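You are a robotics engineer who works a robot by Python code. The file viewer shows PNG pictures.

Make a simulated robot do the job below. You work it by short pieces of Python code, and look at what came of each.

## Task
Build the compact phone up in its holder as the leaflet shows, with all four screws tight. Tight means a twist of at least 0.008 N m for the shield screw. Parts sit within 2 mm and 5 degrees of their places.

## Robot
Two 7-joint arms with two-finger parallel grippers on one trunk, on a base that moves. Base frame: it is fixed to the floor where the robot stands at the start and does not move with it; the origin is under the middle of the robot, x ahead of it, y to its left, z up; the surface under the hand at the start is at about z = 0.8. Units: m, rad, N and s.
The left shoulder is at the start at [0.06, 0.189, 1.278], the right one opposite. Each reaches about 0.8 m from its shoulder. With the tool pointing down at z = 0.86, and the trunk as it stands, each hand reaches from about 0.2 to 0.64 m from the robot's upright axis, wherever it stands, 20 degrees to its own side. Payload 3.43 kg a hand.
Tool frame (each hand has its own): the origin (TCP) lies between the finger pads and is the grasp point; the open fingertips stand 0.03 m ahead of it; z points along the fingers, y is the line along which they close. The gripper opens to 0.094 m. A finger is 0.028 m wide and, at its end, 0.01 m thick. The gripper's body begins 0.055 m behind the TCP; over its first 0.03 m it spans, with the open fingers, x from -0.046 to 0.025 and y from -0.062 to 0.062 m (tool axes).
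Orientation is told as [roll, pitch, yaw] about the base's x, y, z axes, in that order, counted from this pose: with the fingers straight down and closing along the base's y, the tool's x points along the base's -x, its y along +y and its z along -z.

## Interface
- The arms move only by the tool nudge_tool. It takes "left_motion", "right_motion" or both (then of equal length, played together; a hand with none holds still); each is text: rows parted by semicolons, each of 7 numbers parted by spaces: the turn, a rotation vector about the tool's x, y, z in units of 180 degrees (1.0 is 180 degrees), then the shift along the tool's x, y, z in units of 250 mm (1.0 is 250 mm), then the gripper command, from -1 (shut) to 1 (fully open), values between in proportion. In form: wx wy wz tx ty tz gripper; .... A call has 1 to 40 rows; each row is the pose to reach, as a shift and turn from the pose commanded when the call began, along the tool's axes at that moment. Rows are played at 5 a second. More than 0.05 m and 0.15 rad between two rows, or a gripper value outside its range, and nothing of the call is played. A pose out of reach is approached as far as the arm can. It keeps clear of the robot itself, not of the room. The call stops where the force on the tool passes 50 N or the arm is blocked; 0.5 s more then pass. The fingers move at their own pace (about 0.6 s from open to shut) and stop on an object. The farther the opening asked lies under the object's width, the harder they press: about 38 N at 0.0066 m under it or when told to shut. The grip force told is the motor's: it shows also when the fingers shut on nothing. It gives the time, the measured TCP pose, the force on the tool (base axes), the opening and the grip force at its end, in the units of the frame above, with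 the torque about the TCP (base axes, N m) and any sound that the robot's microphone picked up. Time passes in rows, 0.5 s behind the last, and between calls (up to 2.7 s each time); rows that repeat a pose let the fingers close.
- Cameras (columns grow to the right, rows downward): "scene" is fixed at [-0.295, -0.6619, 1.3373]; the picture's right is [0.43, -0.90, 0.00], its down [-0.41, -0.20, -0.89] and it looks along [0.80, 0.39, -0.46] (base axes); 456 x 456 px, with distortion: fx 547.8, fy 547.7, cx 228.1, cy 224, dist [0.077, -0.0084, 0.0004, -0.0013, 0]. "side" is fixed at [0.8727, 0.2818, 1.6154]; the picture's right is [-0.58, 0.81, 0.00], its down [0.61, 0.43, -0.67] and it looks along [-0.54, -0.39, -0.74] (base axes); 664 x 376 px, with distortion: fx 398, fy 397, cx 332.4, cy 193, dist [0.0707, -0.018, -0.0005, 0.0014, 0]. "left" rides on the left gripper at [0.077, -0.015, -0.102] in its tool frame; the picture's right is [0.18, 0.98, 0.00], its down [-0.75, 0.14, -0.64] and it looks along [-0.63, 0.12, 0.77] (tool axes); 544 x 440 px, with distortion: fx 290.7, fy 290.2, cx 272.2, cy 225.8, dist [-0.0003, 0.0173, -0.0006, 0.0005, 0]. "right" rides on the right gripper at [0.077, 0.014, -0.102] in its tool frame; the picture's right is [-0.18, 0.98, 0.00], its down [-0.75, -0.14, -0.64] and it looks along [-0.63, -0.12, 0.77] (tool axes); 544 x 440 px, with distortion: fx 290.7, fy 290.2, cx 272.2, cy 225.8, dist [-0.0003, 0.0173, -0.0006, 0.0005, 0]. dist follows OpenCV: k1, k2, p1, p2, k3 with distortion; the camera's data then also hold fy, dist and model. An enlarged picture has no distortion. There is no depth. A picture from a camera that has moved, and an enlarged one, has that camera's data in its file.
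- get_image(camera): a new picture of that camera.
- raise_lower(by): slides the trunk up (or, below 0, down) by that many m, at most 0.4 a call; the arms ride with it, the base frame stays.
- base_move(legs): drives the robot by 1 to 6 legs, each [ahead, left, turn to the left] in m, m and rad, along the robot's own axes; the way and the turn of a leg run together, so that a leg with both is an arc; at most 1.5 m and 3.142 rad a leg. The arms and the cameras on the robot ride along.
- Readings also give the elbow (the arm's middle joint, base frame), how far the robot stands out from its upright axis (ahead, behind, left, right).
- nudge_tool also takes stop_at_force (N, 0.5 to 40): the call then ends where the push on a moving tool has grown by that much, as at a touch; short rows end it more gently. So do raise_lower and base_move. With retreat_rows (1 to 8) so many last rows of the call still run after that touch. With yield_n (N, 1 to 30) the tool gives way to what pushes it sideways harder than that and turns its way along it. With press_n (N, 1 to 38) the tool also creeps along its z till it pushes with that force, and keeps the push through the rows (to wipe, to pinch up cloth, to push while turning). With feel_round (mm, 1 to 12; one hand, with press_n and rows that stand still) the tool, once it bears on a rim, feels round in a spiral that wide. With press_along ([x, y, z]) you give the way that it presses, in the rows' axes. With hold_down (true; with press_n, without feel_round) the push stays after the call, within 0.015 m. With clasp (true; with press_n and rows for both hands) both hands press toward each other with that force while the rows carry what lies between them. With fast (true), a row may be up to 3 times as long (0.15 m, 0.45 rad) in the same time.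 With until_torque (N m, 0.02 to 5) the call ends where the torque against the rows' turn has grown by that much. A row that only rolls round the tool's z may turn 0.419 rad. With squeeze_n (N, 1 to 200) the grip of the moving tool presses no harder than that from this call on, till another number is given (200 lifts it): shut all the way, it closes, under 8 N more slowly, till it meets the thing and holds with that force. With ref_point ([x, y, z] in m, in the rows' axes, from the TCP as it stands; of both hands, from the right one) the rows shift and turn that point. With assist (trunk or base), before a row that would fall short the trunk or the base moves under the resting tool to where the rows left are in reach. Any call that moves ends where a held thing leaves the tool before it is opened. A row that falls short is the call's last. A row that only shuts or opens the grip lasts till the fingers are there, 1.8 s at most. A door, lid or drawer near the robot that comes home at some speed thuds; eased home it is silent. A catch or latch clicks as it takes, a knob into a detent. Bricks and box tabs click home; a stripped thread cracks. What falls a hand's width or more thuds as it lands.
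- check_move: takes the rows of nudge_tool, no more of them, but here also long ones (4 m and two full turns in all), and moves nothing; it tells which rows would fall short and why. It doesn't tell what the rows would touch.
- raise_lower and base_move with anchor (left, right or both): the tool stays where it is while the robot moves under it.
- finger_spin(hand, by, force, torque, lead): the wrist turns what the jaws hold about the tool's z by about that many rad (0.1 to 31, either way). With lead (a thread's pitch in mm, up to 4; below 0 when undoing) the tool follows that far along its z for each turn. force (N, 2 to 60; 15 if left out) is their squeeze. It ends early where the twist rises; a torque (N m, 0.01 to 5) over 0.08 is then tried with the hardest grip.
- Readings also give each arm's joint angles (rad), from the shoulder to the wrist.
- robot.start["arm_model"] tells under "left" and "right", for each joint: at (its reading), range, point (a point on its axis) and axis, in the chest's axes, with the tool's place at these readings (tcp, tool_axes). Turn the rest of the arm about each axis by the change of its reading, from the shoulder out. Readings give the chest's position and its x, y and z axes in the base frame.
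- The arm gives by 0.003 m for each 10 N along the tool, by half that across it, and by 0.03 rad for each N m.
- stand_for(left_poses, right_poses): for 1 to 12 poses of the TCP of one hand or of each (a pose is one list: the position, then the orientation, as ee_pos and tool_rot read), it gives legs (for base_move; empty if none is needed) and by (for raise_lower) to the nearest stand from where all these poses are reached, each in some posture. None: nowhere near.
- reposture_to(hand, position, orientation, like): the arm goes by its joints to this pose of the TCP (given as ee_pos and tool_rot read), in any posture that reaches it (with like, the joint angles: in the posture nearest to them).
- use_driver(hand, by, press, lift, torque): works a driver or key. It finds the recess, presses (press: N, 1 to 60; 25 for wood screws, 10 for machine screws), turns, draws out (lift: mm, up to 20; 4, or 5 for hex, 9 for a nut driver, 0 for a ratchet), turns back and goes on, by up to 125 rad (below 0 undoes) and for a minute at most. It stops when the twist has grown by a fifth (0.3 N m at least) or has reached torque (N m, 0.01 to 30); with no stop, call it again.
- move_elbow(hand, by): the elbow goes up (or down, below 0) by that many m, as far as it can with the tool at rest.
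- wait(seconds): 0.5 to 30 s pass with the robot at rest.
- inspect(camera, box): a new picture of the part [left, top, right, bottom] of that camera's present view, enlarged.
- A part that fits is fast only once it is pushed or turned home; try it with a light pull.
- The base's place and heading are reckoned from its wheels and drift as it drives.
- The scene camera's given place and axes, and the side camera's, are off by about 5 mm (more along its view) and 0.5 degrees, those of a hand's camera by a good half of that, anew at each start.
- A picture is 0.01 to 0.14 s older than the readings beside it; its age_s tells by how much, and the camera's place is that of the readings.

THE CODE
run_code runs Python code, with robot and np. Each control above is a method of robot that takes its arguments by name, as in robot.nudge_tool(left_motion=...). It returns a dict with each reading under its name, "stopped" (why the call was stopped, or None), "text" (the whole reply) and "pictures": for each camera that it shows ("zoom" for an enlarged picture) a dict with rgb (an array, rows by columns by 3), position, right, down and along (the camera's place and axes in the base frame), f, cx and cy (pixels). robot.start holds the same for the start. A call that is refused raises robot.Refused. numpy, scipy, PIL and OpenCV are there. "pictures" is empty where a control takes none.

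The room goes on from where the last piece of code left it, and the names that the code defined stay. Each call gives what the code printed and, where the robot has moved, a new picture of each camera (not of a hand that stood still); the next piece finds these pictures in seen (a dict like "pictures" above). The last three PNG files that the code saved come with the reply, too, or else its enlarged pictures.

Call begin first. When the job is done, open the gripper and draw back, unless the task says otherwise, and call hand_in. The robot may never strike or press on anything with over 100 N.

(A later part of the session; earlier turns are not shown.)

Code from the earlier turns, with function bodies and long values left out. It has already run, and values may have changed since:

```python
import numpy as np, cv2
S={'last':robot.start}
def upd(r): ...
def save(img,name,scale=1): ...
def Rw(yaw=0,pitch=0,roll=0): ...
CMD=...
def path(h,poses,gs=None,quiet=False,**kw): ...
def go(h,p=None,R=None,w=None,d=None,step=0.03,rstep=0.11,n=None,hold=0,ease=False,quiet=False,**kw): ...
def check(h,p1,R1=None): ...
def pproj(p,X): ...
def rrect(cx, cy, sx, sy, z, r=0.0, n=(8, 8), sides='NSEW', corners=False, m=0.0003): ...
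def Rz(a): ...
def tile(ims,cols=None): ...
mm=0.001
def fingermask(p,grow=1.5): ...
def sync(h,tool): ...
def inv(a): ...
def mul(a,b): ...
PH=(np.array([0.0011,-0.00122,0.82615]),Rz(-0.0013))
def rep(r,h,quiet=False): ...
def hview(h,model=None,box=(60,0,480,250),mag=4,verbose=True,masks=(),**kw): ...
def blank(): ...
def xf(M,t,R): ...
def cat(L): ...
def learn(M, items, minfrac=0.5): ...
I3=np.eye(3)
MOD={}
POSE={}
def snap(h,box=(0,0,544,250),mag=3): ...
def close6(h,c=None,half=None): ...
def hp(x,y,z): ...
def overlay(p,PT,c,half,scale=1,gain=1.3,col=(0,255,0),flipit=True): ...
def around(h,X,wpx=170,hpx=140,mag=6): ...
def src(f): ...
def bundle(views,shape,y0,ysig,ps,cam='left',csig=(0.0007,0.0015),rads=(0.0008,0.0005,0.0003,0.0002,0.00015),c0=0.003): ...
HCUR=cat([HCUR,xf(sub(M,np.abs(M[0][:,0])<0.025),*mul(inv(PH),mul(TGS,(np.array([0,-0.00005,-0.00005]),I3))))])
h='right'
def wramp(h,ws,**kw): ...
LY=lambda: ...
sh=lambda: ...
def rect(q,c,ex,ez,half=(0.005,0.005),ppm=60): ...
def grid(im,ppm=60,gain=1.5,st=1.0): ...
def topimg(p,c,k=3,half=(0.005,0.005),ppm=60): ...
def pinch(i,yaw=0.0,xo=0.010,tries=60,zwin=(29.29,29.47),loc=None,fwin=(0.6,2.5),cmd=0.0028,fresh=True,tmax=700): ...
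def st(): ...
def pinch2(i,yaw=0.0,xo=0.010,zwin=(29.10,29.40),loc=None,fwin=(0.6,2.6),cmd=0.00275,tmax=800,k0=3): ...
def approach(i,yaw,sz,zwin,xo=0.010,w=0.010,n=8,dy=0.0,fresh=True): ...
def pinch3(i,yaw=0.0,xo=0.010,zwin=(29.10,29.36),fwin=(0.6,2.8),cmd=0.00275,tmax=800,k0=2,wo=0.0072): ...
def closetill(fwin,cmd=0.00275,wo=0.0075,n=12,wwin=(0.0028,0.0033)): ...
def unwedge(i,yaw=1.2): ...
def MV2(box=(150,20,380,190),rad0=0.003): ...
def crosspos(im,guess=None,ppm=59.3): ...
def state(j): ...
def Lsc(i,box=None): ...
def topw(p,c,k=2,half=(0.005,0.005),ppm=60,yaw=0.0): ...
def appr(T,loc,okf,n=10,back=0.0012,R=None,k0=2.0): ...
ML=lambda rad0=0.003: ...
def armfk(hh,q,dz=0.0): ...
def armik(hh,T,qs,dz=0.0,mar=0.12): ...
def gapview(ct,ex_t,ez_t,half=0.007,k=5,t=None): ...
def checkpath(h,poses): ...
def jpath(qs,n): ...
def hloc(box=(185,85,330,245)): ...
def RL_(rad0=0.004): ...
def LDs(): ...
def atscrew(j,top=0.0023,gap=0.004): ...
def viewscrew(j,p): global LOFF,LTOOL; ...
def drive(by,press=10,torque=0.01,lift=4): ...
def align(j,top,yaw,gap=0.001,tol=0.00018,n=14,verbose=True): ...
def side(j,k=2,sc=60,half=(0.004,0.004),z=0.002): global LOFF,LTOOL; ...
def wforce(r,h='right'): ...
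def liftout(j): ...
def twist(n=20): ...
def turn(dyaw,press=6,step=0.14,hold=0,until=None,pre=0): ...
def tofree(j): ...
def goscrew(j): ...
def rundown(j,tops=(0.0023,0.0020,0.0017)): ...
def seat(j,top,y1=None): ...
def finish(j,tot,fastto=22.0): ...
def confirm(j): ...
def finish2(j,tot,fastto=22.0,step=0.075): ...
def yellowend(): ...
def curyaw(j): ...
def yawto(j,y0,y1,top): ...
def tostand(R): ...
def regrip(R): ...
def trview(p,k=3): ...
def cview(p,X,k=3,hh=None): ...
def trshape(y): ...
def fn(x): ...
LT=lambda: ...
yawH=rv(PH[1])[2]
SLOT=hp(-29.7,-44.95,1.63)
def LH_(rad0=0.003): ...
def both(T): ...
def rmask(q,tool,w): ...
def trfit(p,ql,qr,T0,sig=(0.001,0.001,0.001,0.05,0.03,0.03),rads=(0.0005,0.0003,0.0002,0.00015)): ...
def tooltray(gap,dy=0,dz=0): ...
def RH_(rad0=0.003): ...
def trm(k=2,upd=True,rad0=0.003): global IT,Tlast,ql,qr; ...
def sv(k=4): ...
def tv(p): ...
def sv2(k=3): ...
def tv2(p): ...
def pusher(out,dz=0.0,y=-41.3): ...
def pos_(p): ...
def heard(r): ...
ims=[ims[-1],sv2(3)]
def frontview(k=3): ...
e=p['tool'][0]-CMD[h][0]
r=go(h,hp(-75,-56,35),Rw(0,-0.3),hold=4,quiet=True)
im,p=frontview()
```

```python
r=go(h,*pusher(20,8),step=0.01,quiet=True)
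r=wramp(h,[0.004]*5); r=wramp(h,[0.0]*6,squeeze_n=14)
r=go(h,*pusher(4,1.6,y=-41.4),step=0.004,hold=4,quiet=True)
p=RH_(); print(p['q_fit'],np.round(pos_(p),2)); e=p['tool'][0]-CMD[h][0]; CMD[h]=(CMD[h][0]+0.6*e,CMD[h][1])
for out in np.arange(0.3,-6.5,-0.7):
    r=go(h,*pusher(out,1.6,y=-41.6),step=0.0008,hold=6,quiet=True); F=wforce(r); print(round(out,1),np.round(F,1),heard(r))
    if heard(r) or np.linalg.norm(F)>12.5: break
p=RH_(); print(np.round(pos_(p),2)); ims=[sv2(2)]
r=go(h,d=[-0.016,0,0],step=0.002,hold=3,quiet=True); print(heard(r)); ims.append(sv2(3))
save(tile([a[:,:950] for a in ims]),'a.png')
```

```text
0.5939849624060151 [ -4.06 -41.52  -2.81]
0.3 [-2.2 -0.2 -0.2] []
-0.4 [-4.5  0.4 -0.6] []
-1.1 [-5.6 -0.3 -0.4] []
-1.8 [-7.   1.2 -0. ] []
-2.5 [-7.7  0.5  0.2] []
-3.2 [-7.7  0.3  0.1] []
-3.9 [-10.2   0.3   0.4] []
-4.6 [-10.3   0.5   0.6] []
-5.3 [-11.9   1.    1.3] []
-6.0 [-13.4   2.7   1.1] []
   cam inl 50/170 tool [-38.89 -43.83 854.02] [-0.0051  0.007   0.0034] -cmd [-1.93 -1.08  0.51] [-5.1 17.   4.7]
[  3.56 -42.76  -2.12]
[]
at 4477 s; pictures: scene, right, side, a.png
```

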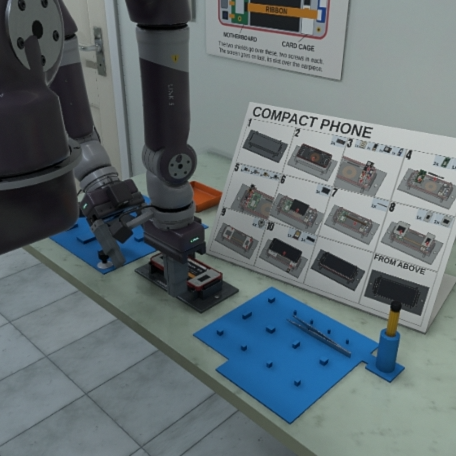

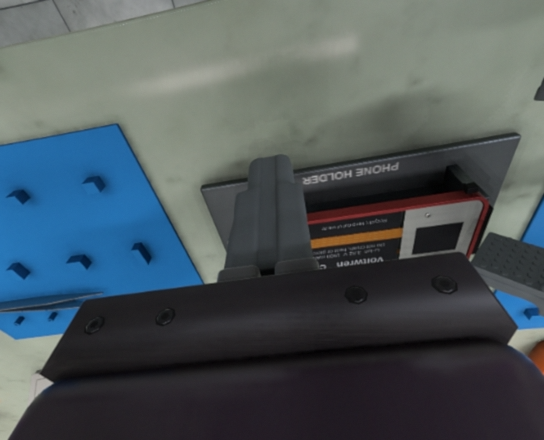

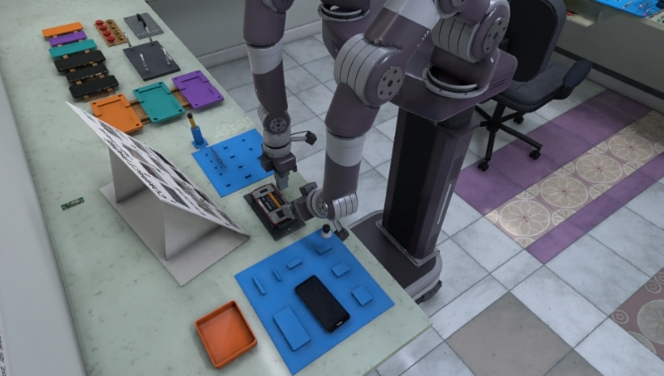

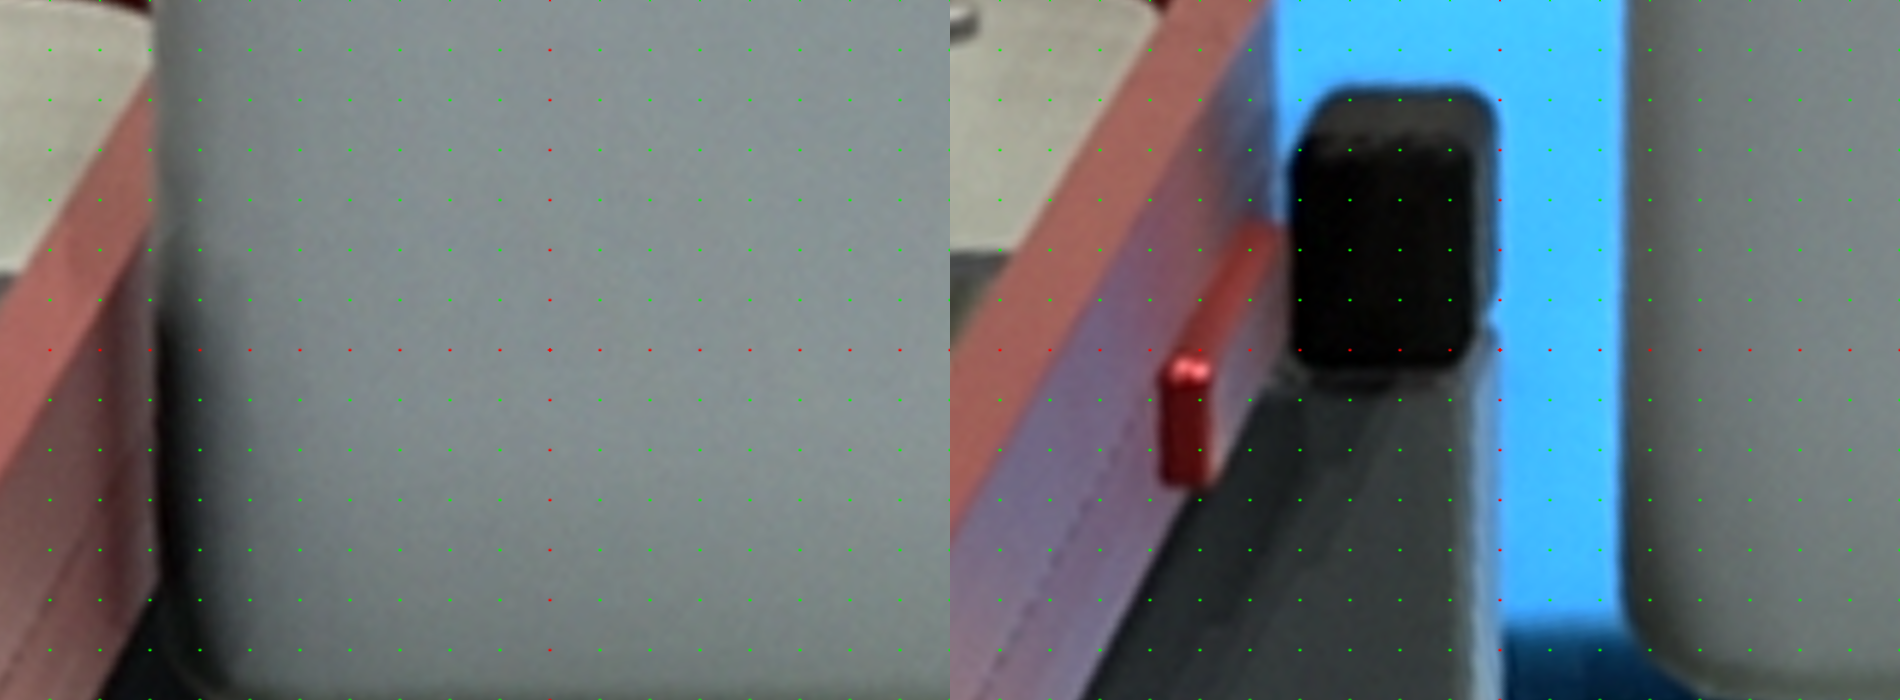

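```python
r=go(h,d=[-0.005,0,0.06],quiet=True); r=wramp(h,[0.075]*4,squeeze_n=200)
r=go(h,[-0.02,-0.2,0.93],Rw(0),quiet=True)
r=go('left',d=[0,0,0.06],quiet=True); r=go('left',[0.0,0.17,0.94],Rw(-np.pi/2),w=0.092,quiet=True); print(r['stopped'])
for yw in (-np.pi/2,np.pi/2,0): print(yw,check('left',[0.043,0.29,0.84],Rw(yw))[:150],'|',check('left',[0.0,0.0,0.86],Rw(yw))[:150])
r=go('left',[0.043,0.27,0.90],Rw(-np.pi/2+0.06),hold=4); print(r['left_joint angles'])
blank()
```

```text
None
-1.5707963267948966 every row is in reach | every row is in reach
1.5707963267948966 every row is in reach | every row is in reach
0 every row is in reach | every row is in reach
L t=4486 cmd [ 43. 270. 900.] [-0.     0.    -1.511] rd-cmd [-0.4  0.   1.1] F [ 0.2  0.3 -0. ] w=92.0 gf=0.0  
[0.18, 1.025, 0.342, 1.531, -0.035, 0.246, -1.667]
at 4486 s; pictures: scene, right, left, side, z.png
```

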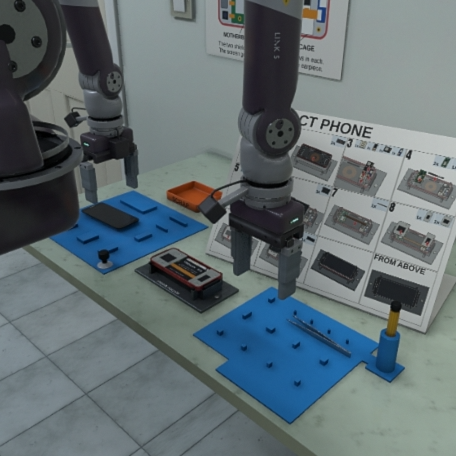

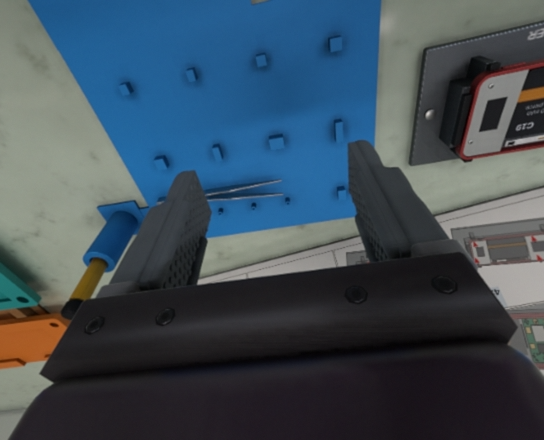

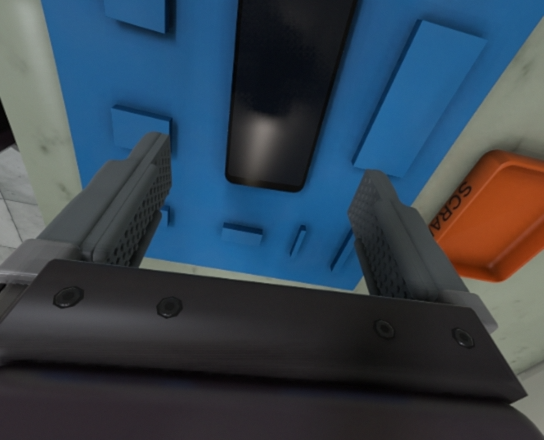

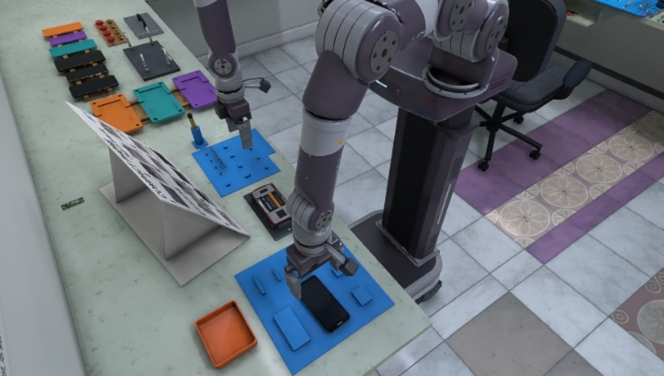

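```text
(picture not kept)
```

```python
hL='left'; SV=[]
r=go(hL,[0.043,0.325,0.885],Rw(-np.pi/2+0.06),hold=5,quiet=True)
p=snap(hL,(150,0,400,250),4); p['mask']=fingermask(p); SV.append(p)
im=rect(p,np.array([0.043,0.29,0.814]),np.array([0,-1.0,0]),np.array([1.0,0,0]),(0.08,0.045),10)
im=np.ascontiguousarray(np.clip(255*(np.clip(im,0,255)/255)**0.6,0,255).astype(np.uint8))
for a in range(0,90,10): cv2.putText(im,'-%d'%a,(2,int((88-a)*10)+4),0,0.5,(255,255,0))
for b in range(220,370,10): cv2.putText(im,'|%d'%b,(int((370-b)*10)-2,14),0,0.5,(255,255,0))
save(im,'a.png')
print(check(hL,[-0.01,0.29,0.86],Rw(0,-0.7)))
```

```text
left hand would fall short: row 9, 10, 11 (row 9: joint 3, 7 at its end (1 is at the shoulder); short by 0.006 m and 0.105 rad; another posture of the arm reaches the last pose; with assist the robot looks for a place from which the rows are in reach)
at 4488 s; pictures: scene, left, side, a.png
```

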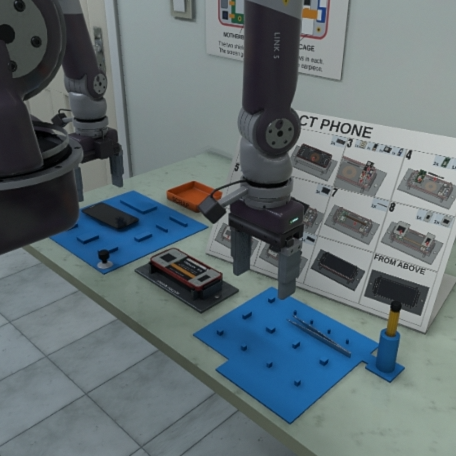

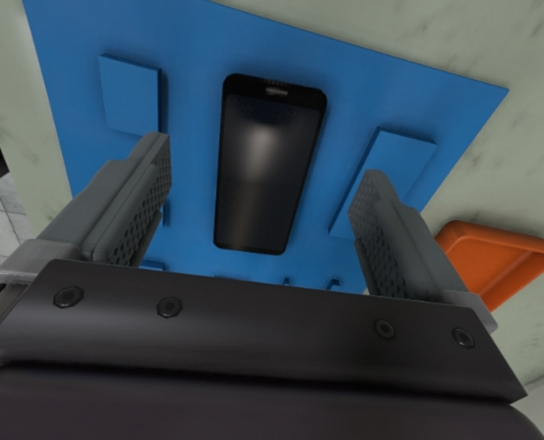

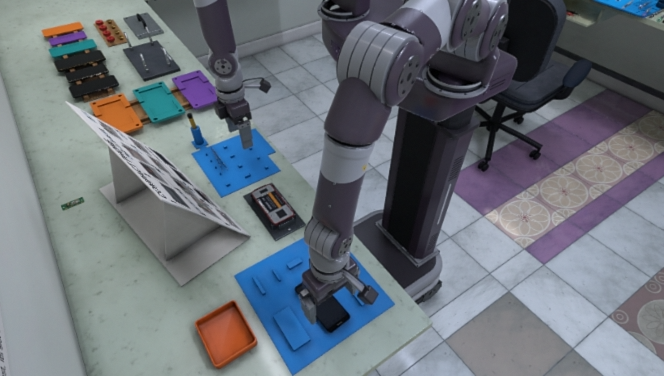

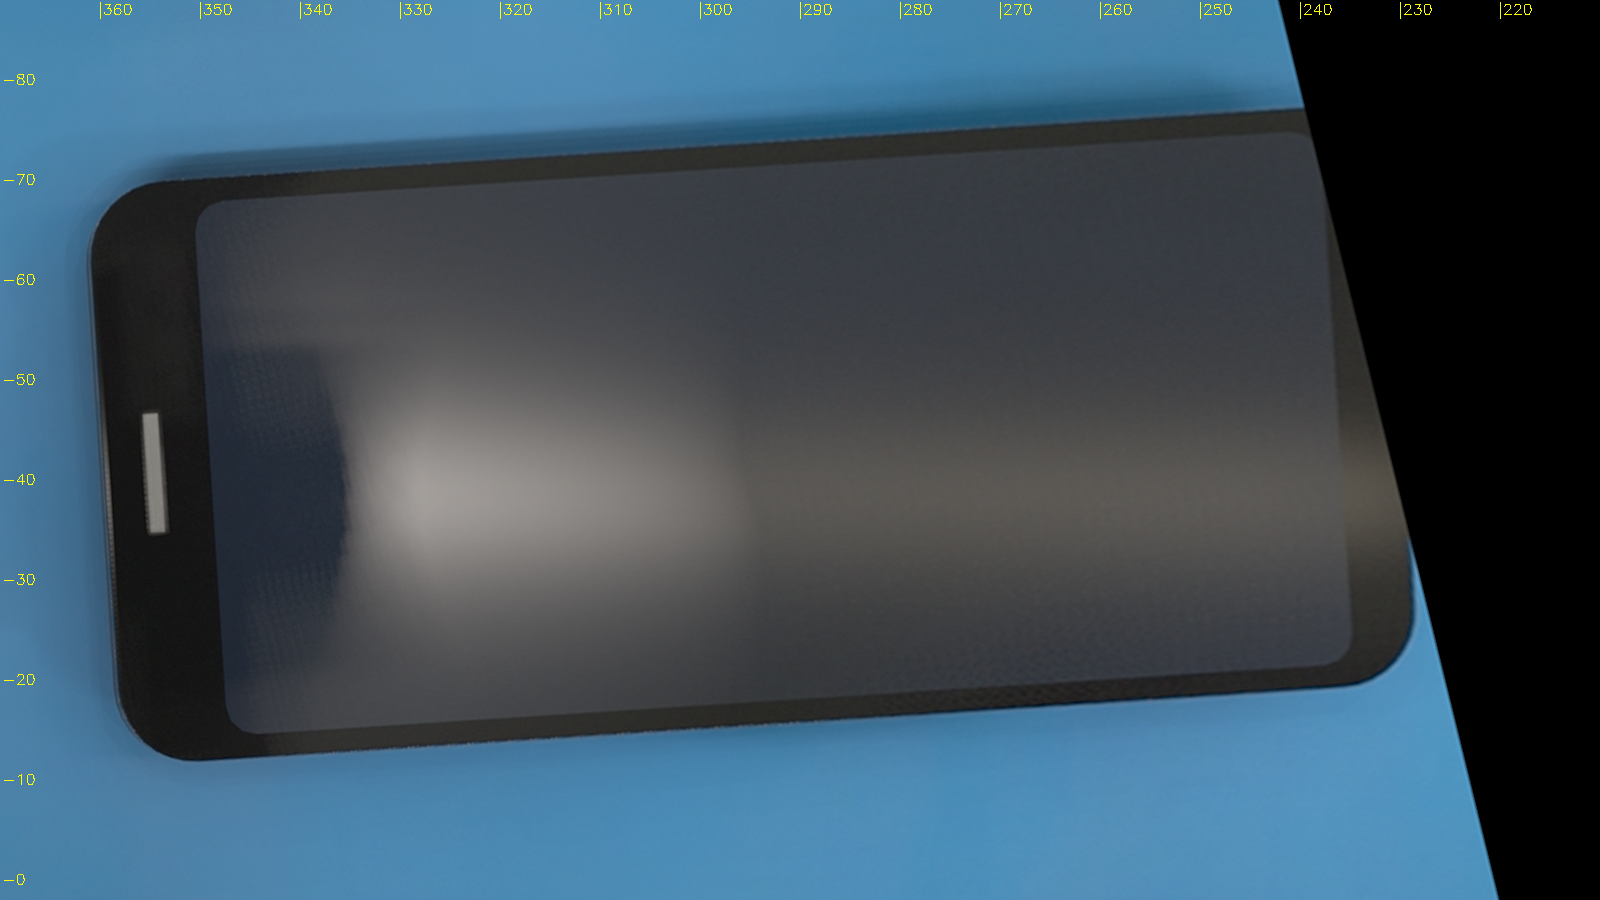

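```python
cands=[([0.04,0.37,0.852],Rw(-np.pi/2,-0.8)),([0.04,0.35,0.852],Rw(-np.pi/2,-0.8)),([0.04,0.34,0.852],Rw(-np.pi/2,-0.7)),([0.0,0.30,0.852],Rw(-0.5,-0.7))]
for c_ in cands: print(check(hL,*c_)[:200])
blank()
```

```text
left hand would fall short: row 5, 6 (row 5: joint 6 at its end (1 is at the shoulder); short by 0.004 m and 0.052 rad; another posture of the arm reaches the last pose; with assist the robot looks fo
left hand would fall short: row 6 (row 6: joint 6 at its end (1 is at the shoulder); short by 0.009 m and 0.157 rad; another posture of the arm reaches the last pose; with assist the robot looks for a
left hand would fall short: row 5 (row 5: joint 6 at its end (1 is at the shoulder); short by 0.003 m and 0.052 rad; another posture of the arm reaches the last pose; with assist the robot looks for a
every row is in reach
at 4488 s; pictures: scene, side, z.png
```

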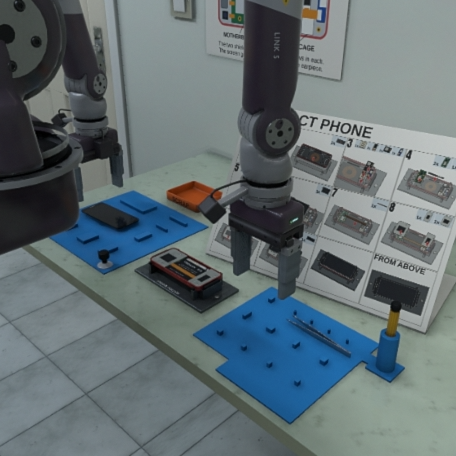

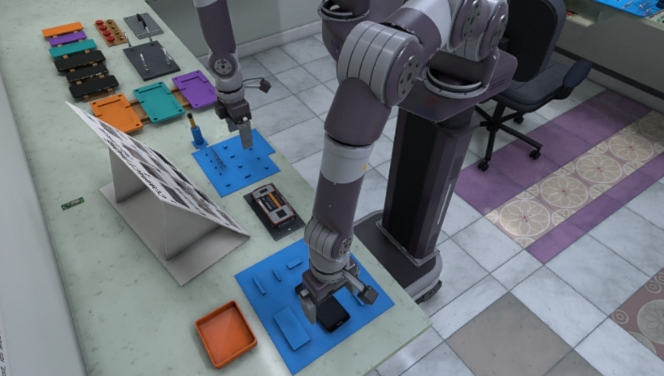

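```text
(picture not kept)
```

```python
r=go(hL,[0.0,0.30,0.88],Rw(-0.5,-0.7),quiet=True); print(r['stopped'])
r=go(hL,[-0.005,0.31,0.856],Rw(-0.5,-0.7),hold=5,quiet=True); print(r['stopped'])
p=snap(hL,(120,90,420,240),5); p['mask']=fingermask(p); SV.append(p); print(p['position'])
def gam(a,g=0.6): return np.ascontiguousarray(np.clip(255*(np.clip(a,0,255)/255)**g,0,255).astype(np.uint8))
save(gam(p['rgb'][::-1,::-1]),'a.png',1.2)
```

```text
None
None
[-0.1144  0.3573  0.8824]
at 4492 s; pictures: scene, left, side, a.png
```

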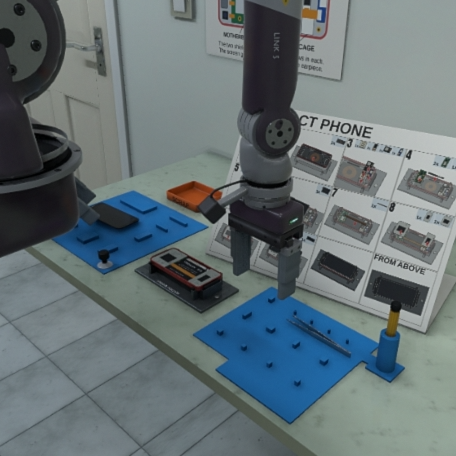

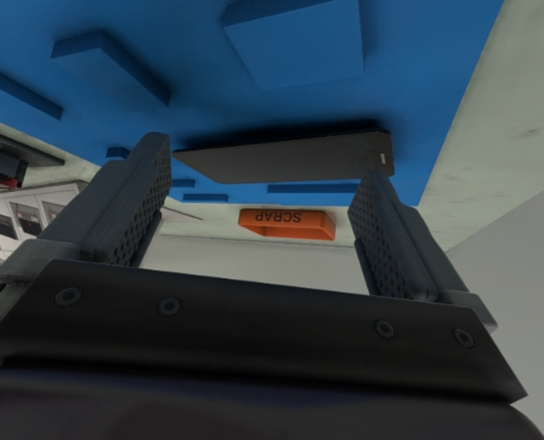

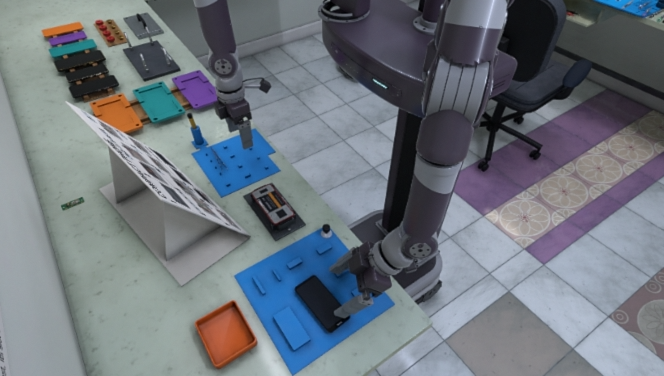

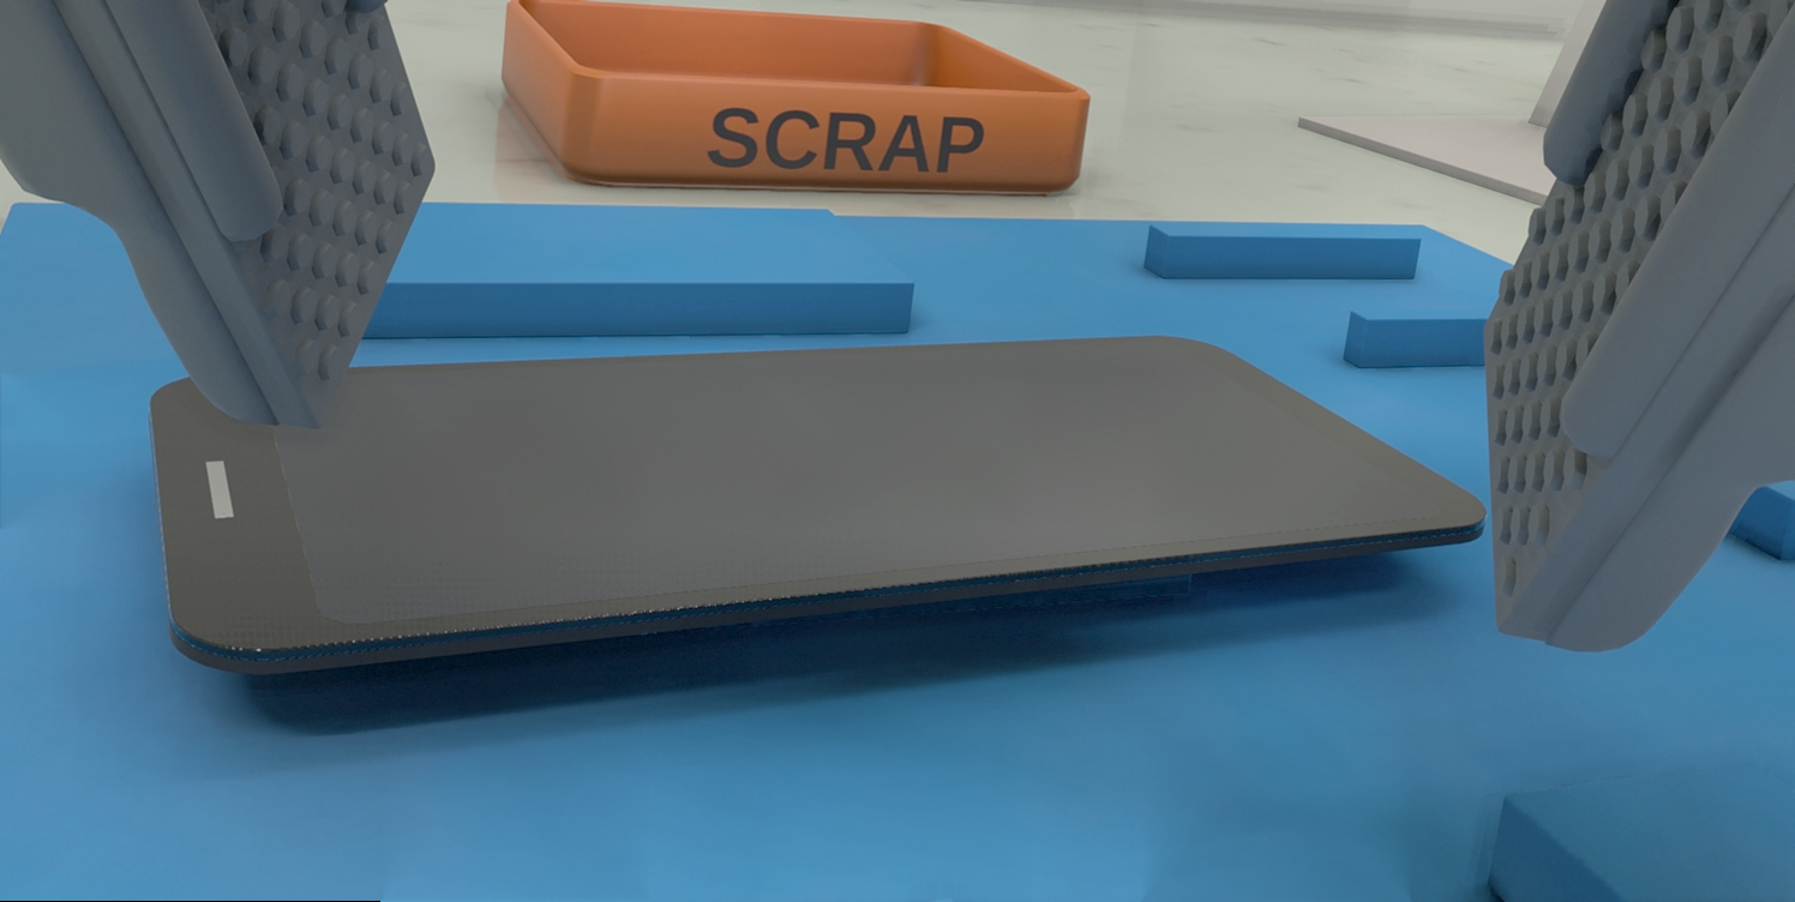

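```python
q=close6(hL,mul(inv(CMD[hL]),(np.array([0.012,0.345,0.812]),I3))[0]); save(gam(q['rgb'][::-1,::-1],0.5),'b.png',2.5)
r=go(hL,[0.0,0.30,0.885],Rw(-0.5,-0.7),quiet=True)
r=go(hL,[0.045,0.285,0.875],Rw(0),hold=5,quiet=True); print(r['stopped'])
p=snap(hL,(100,40,450,240),4); p['mask']=fingermask(p); SV.append(p)
r=go(hL,[0.044,0.305,0.86],Rw(-np.pi/2+0.065),hold=5,quiet=True); print(r['stopped'])
p=snap(hL,(160,0,400,265),4); p['mask']=fingermask(p); SV.append(p)
def scshape(y):
    W,L,rr,dw,dl,dy,sy_=y
    return cat([rrect(0,0,W,L,-0.00005,r=rr,n=(16,36),corners=True),rrect(0,dy,dw,dl,0,r=0.003,n=(14,30)),rrect(0,sy_,0.0122,0.0016,0,n=(8,2),m=0.0002)])
ps,dims,vs=bundle([SV[0],SV[2],SV[3]],scshape,[58.8,131.5,8,53.8,114.0,-1.5,60.8],0.5,(np.array([0.0446,0.2937,0.813]),Rz(0.066)))
M=xf(scshape(dims*mm),*ps)
save(tile([overlay(v,M,ps[0],0.075,scale=0.75*vs[0]['f']/v['f']*np.linalg.norm(v['position']-ps[0])/np.linalg.norm(vs[0]['position']-ps[0])*0.9,gain=1.6) for v in vs]),'a.png')
```

```text
None
None
   efit vis 595 found 589 inl 548 med 0.013
pose [ 45.29 292.61 812.45] 0.0639 dims [ 58.66 132.89   7.74  53.96 113.89  -1.19  61.49]
[[ 0.49 -0.25  0.07  0.52 -0.35 -0.27]
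 [-0.34  0.2  -0.08  1.24  2.58 -0.27]
 [-0.23  0.18  0.07 -0.91 -0.14  0.62]]
at 4501 s; pictures: scene, left, side, b.png, a.png
```

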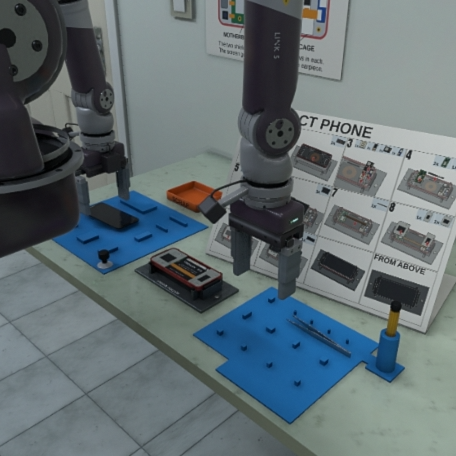

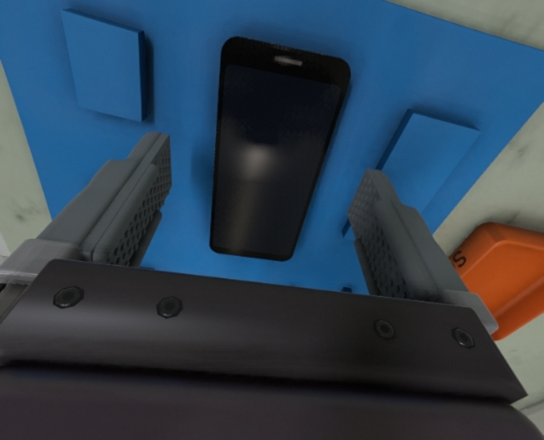

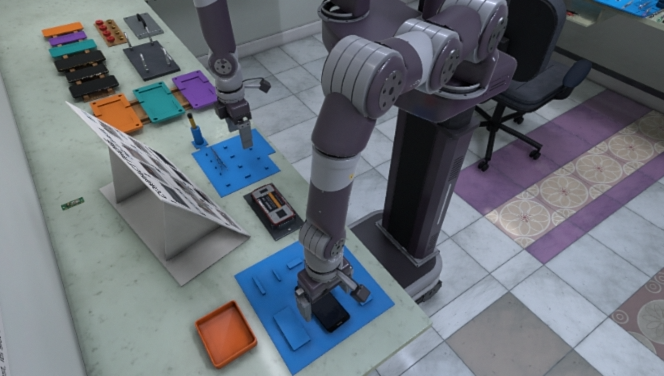

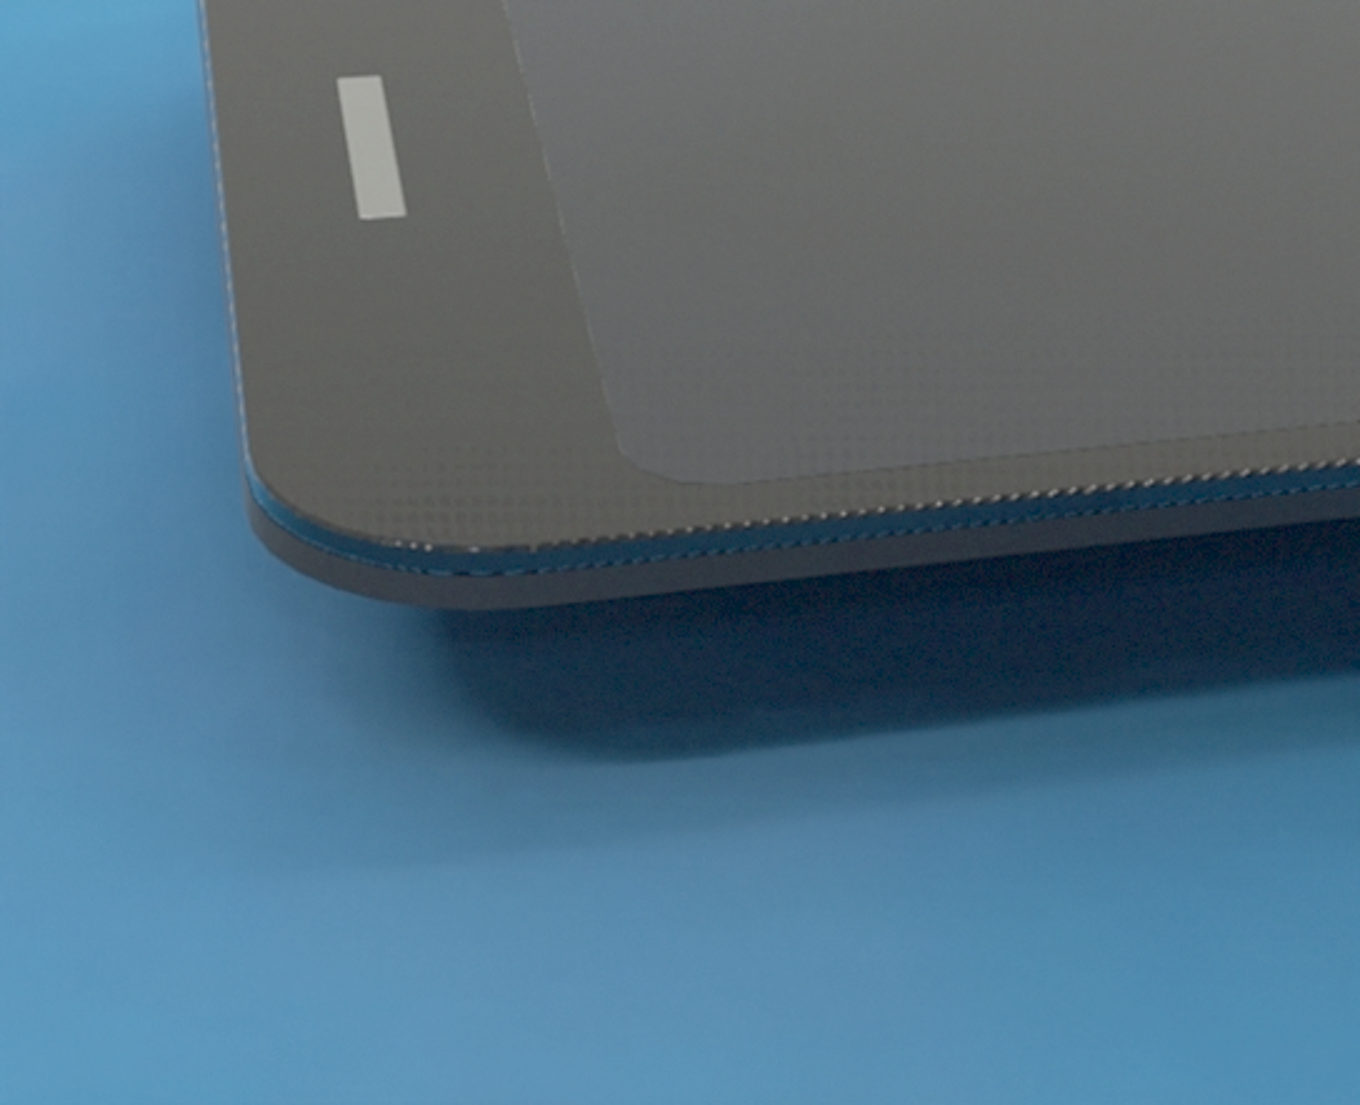

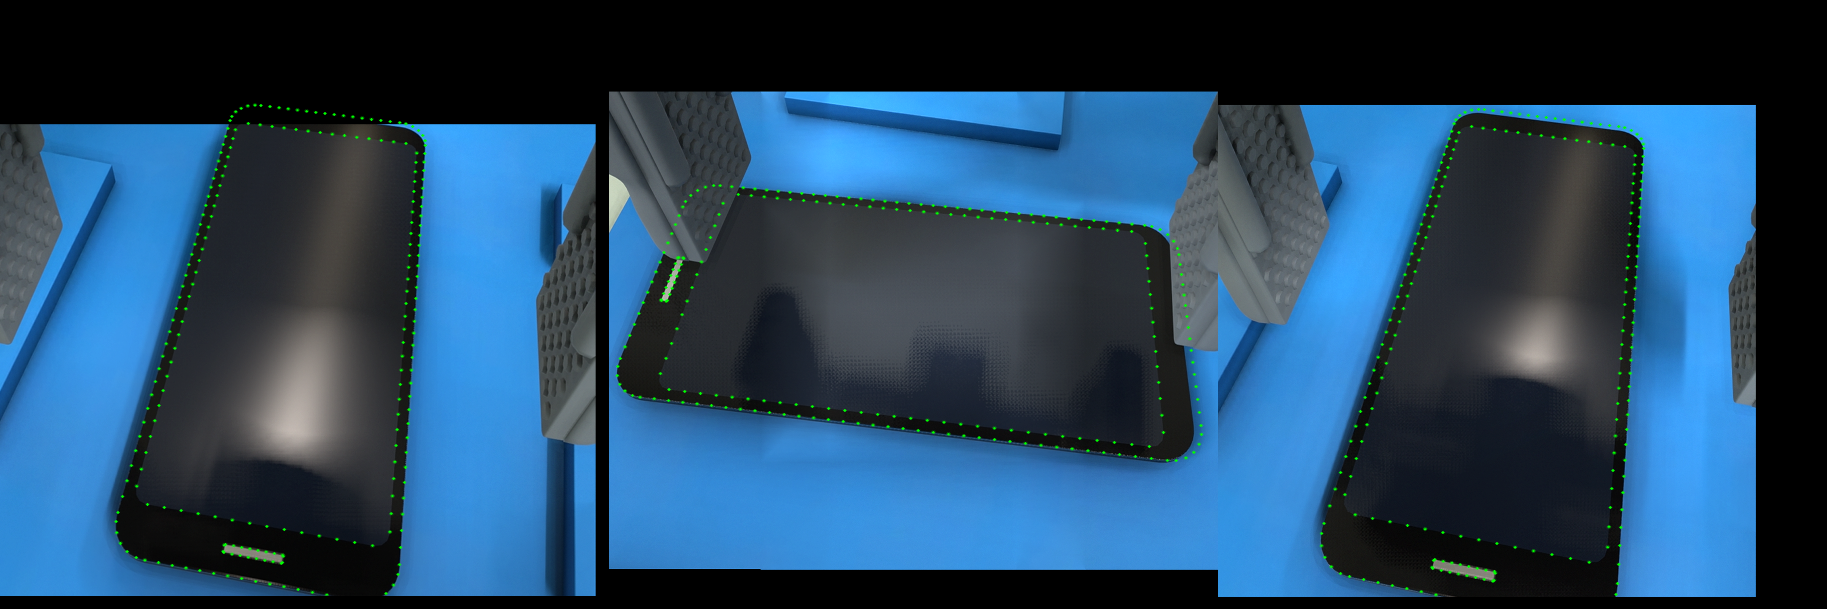

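```python
ps,dims,vs=bundle([SV[0],SV[2],SV[3]],scshape,[58.7,131.25,7.7,53.96,113.9,-2.0,60.68],0.3,(np.array([0.04524,0.29343,0.81245]),Rz(0.0639)))
M=xf(scshape(dims*mm),*ps)
def corners(v,ps,M,W=0.0587,L=0.1313,half=0.008,px=380,gain=2.2,cs=((1,1),(-1,1),(1,-1),(-1,-1))):
    out=[]
    for a,b in cs:
        c=mul(ps,(np.array([a*(W/2-0.004),b*(L/2-0.005),0]),I3))[0]; uv,dep=pproj(v,c[None]); sc=px/(2*half*v['f']/dep[0])
        out.append(overlay(v,M,c,half,scale=sc,gain=gain))
    return out
save(tile(corners(vs[2],ps,M)+corners(vs[1],ps,M),4),'a.png')
```

```text
efit vis 600 found 599 inl 565 med 0.013
pose [ 45.32 293.28 812.16] 0.064 dims [ 58.75 131.5    7.74  54.05 114.1   -2.    60.78]
[[ 0.56 -0.2   0.08  0.42 -0.11 -0.31]
 [-0.38  0.03 -0.09  1.14  2.71 -0.28]
 [-0.19  0.19  0.04 -0.98 -0.12  0.68]]
at 4501 s; pictures: a.png
```

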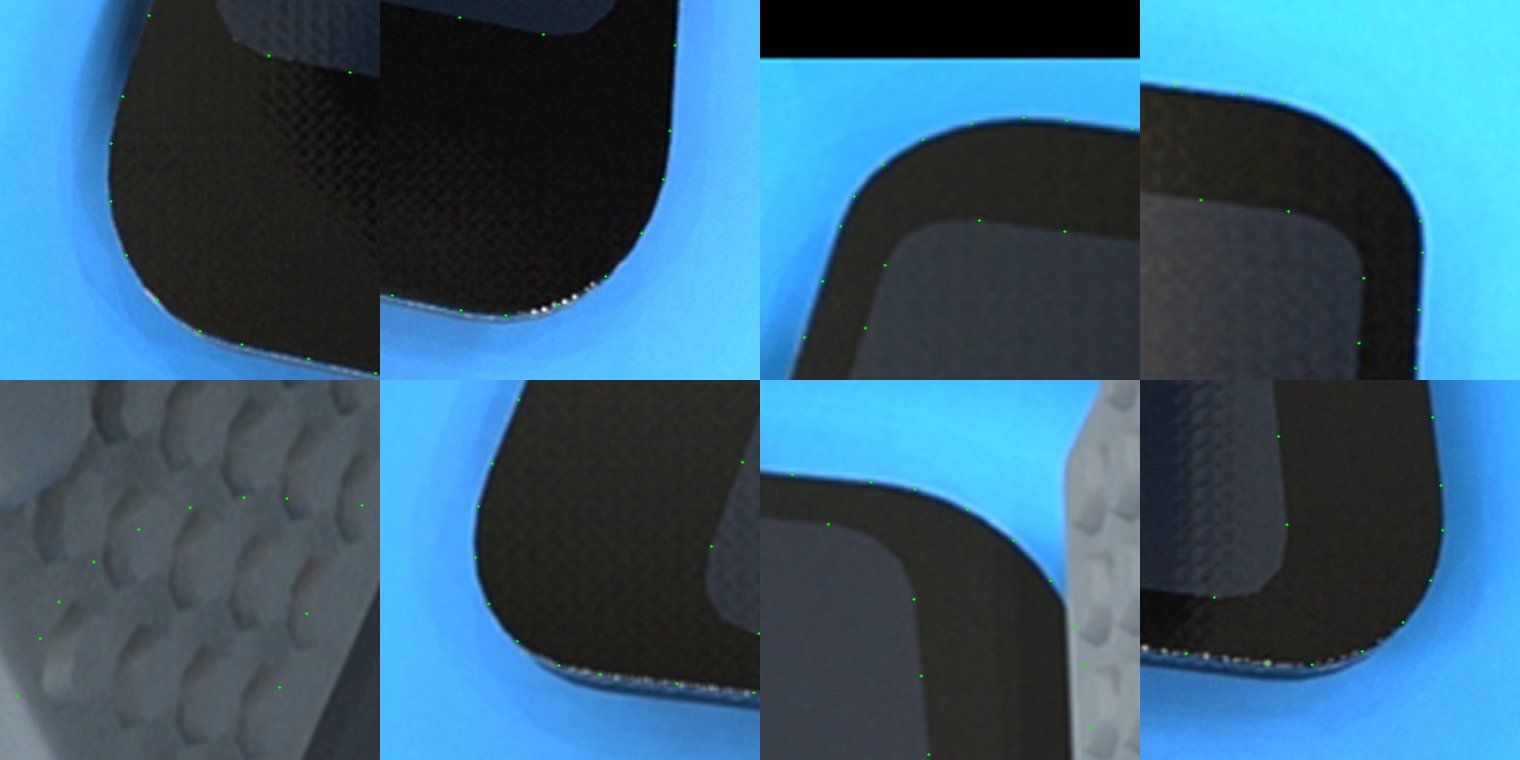

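```python
SCD=dims.copy(); POSE['scr']=ps
MOD['scr']=learn(scshape(SCD*mm),[(vs[0],ps),(vs[2],ps)]); print(len(MOD['scr'][0]))
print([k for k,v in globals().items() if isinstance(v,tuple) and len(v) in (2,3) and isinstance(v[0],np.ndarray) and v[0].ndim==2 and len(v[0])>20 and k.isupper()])
P=HCUR[0]*1000; print(len(P),P.min(0),P.max(0))
RS=Rw(-np.pi/2+yawH)
r=go(hL,[0.04,0.25,0.90],RS,quiet=True); r=go(hL,hp(0,0,50),RS,hold=5,quiet=True)
BX=(130,0,430,275)
p1=hview(hL,HCUR,box=BX,mag=4,rad0=0.004); sync(hL,p1['tool'])
r=go(hL,hp(0,0,38.5),RS,hold=5,w=0.092,quiet=True,step=0.006)
p2=hview(hL,HCUR,box=BX,mag=4,rad0=0.004)
save(overlay(p2,xf(HCUR,*PH),hp(0,10,0),0.085,scale=0.75,gain=1.5),'a.png')
```

```text
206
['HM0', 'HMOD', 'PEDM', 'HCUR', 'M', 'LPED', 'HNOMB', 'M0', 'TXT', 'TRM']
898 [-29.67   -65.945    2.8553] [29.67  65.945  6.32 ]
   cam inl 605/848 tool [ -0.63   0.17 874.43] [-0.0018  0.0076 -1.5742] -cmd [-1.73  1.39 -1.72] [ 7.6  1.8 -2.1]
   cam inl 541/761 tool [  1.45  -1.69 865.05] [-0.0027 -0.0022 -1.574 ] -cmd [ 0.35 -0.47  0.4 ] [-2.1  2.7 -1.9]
at 4507 s; pictures: scene, left, side, a.png
```

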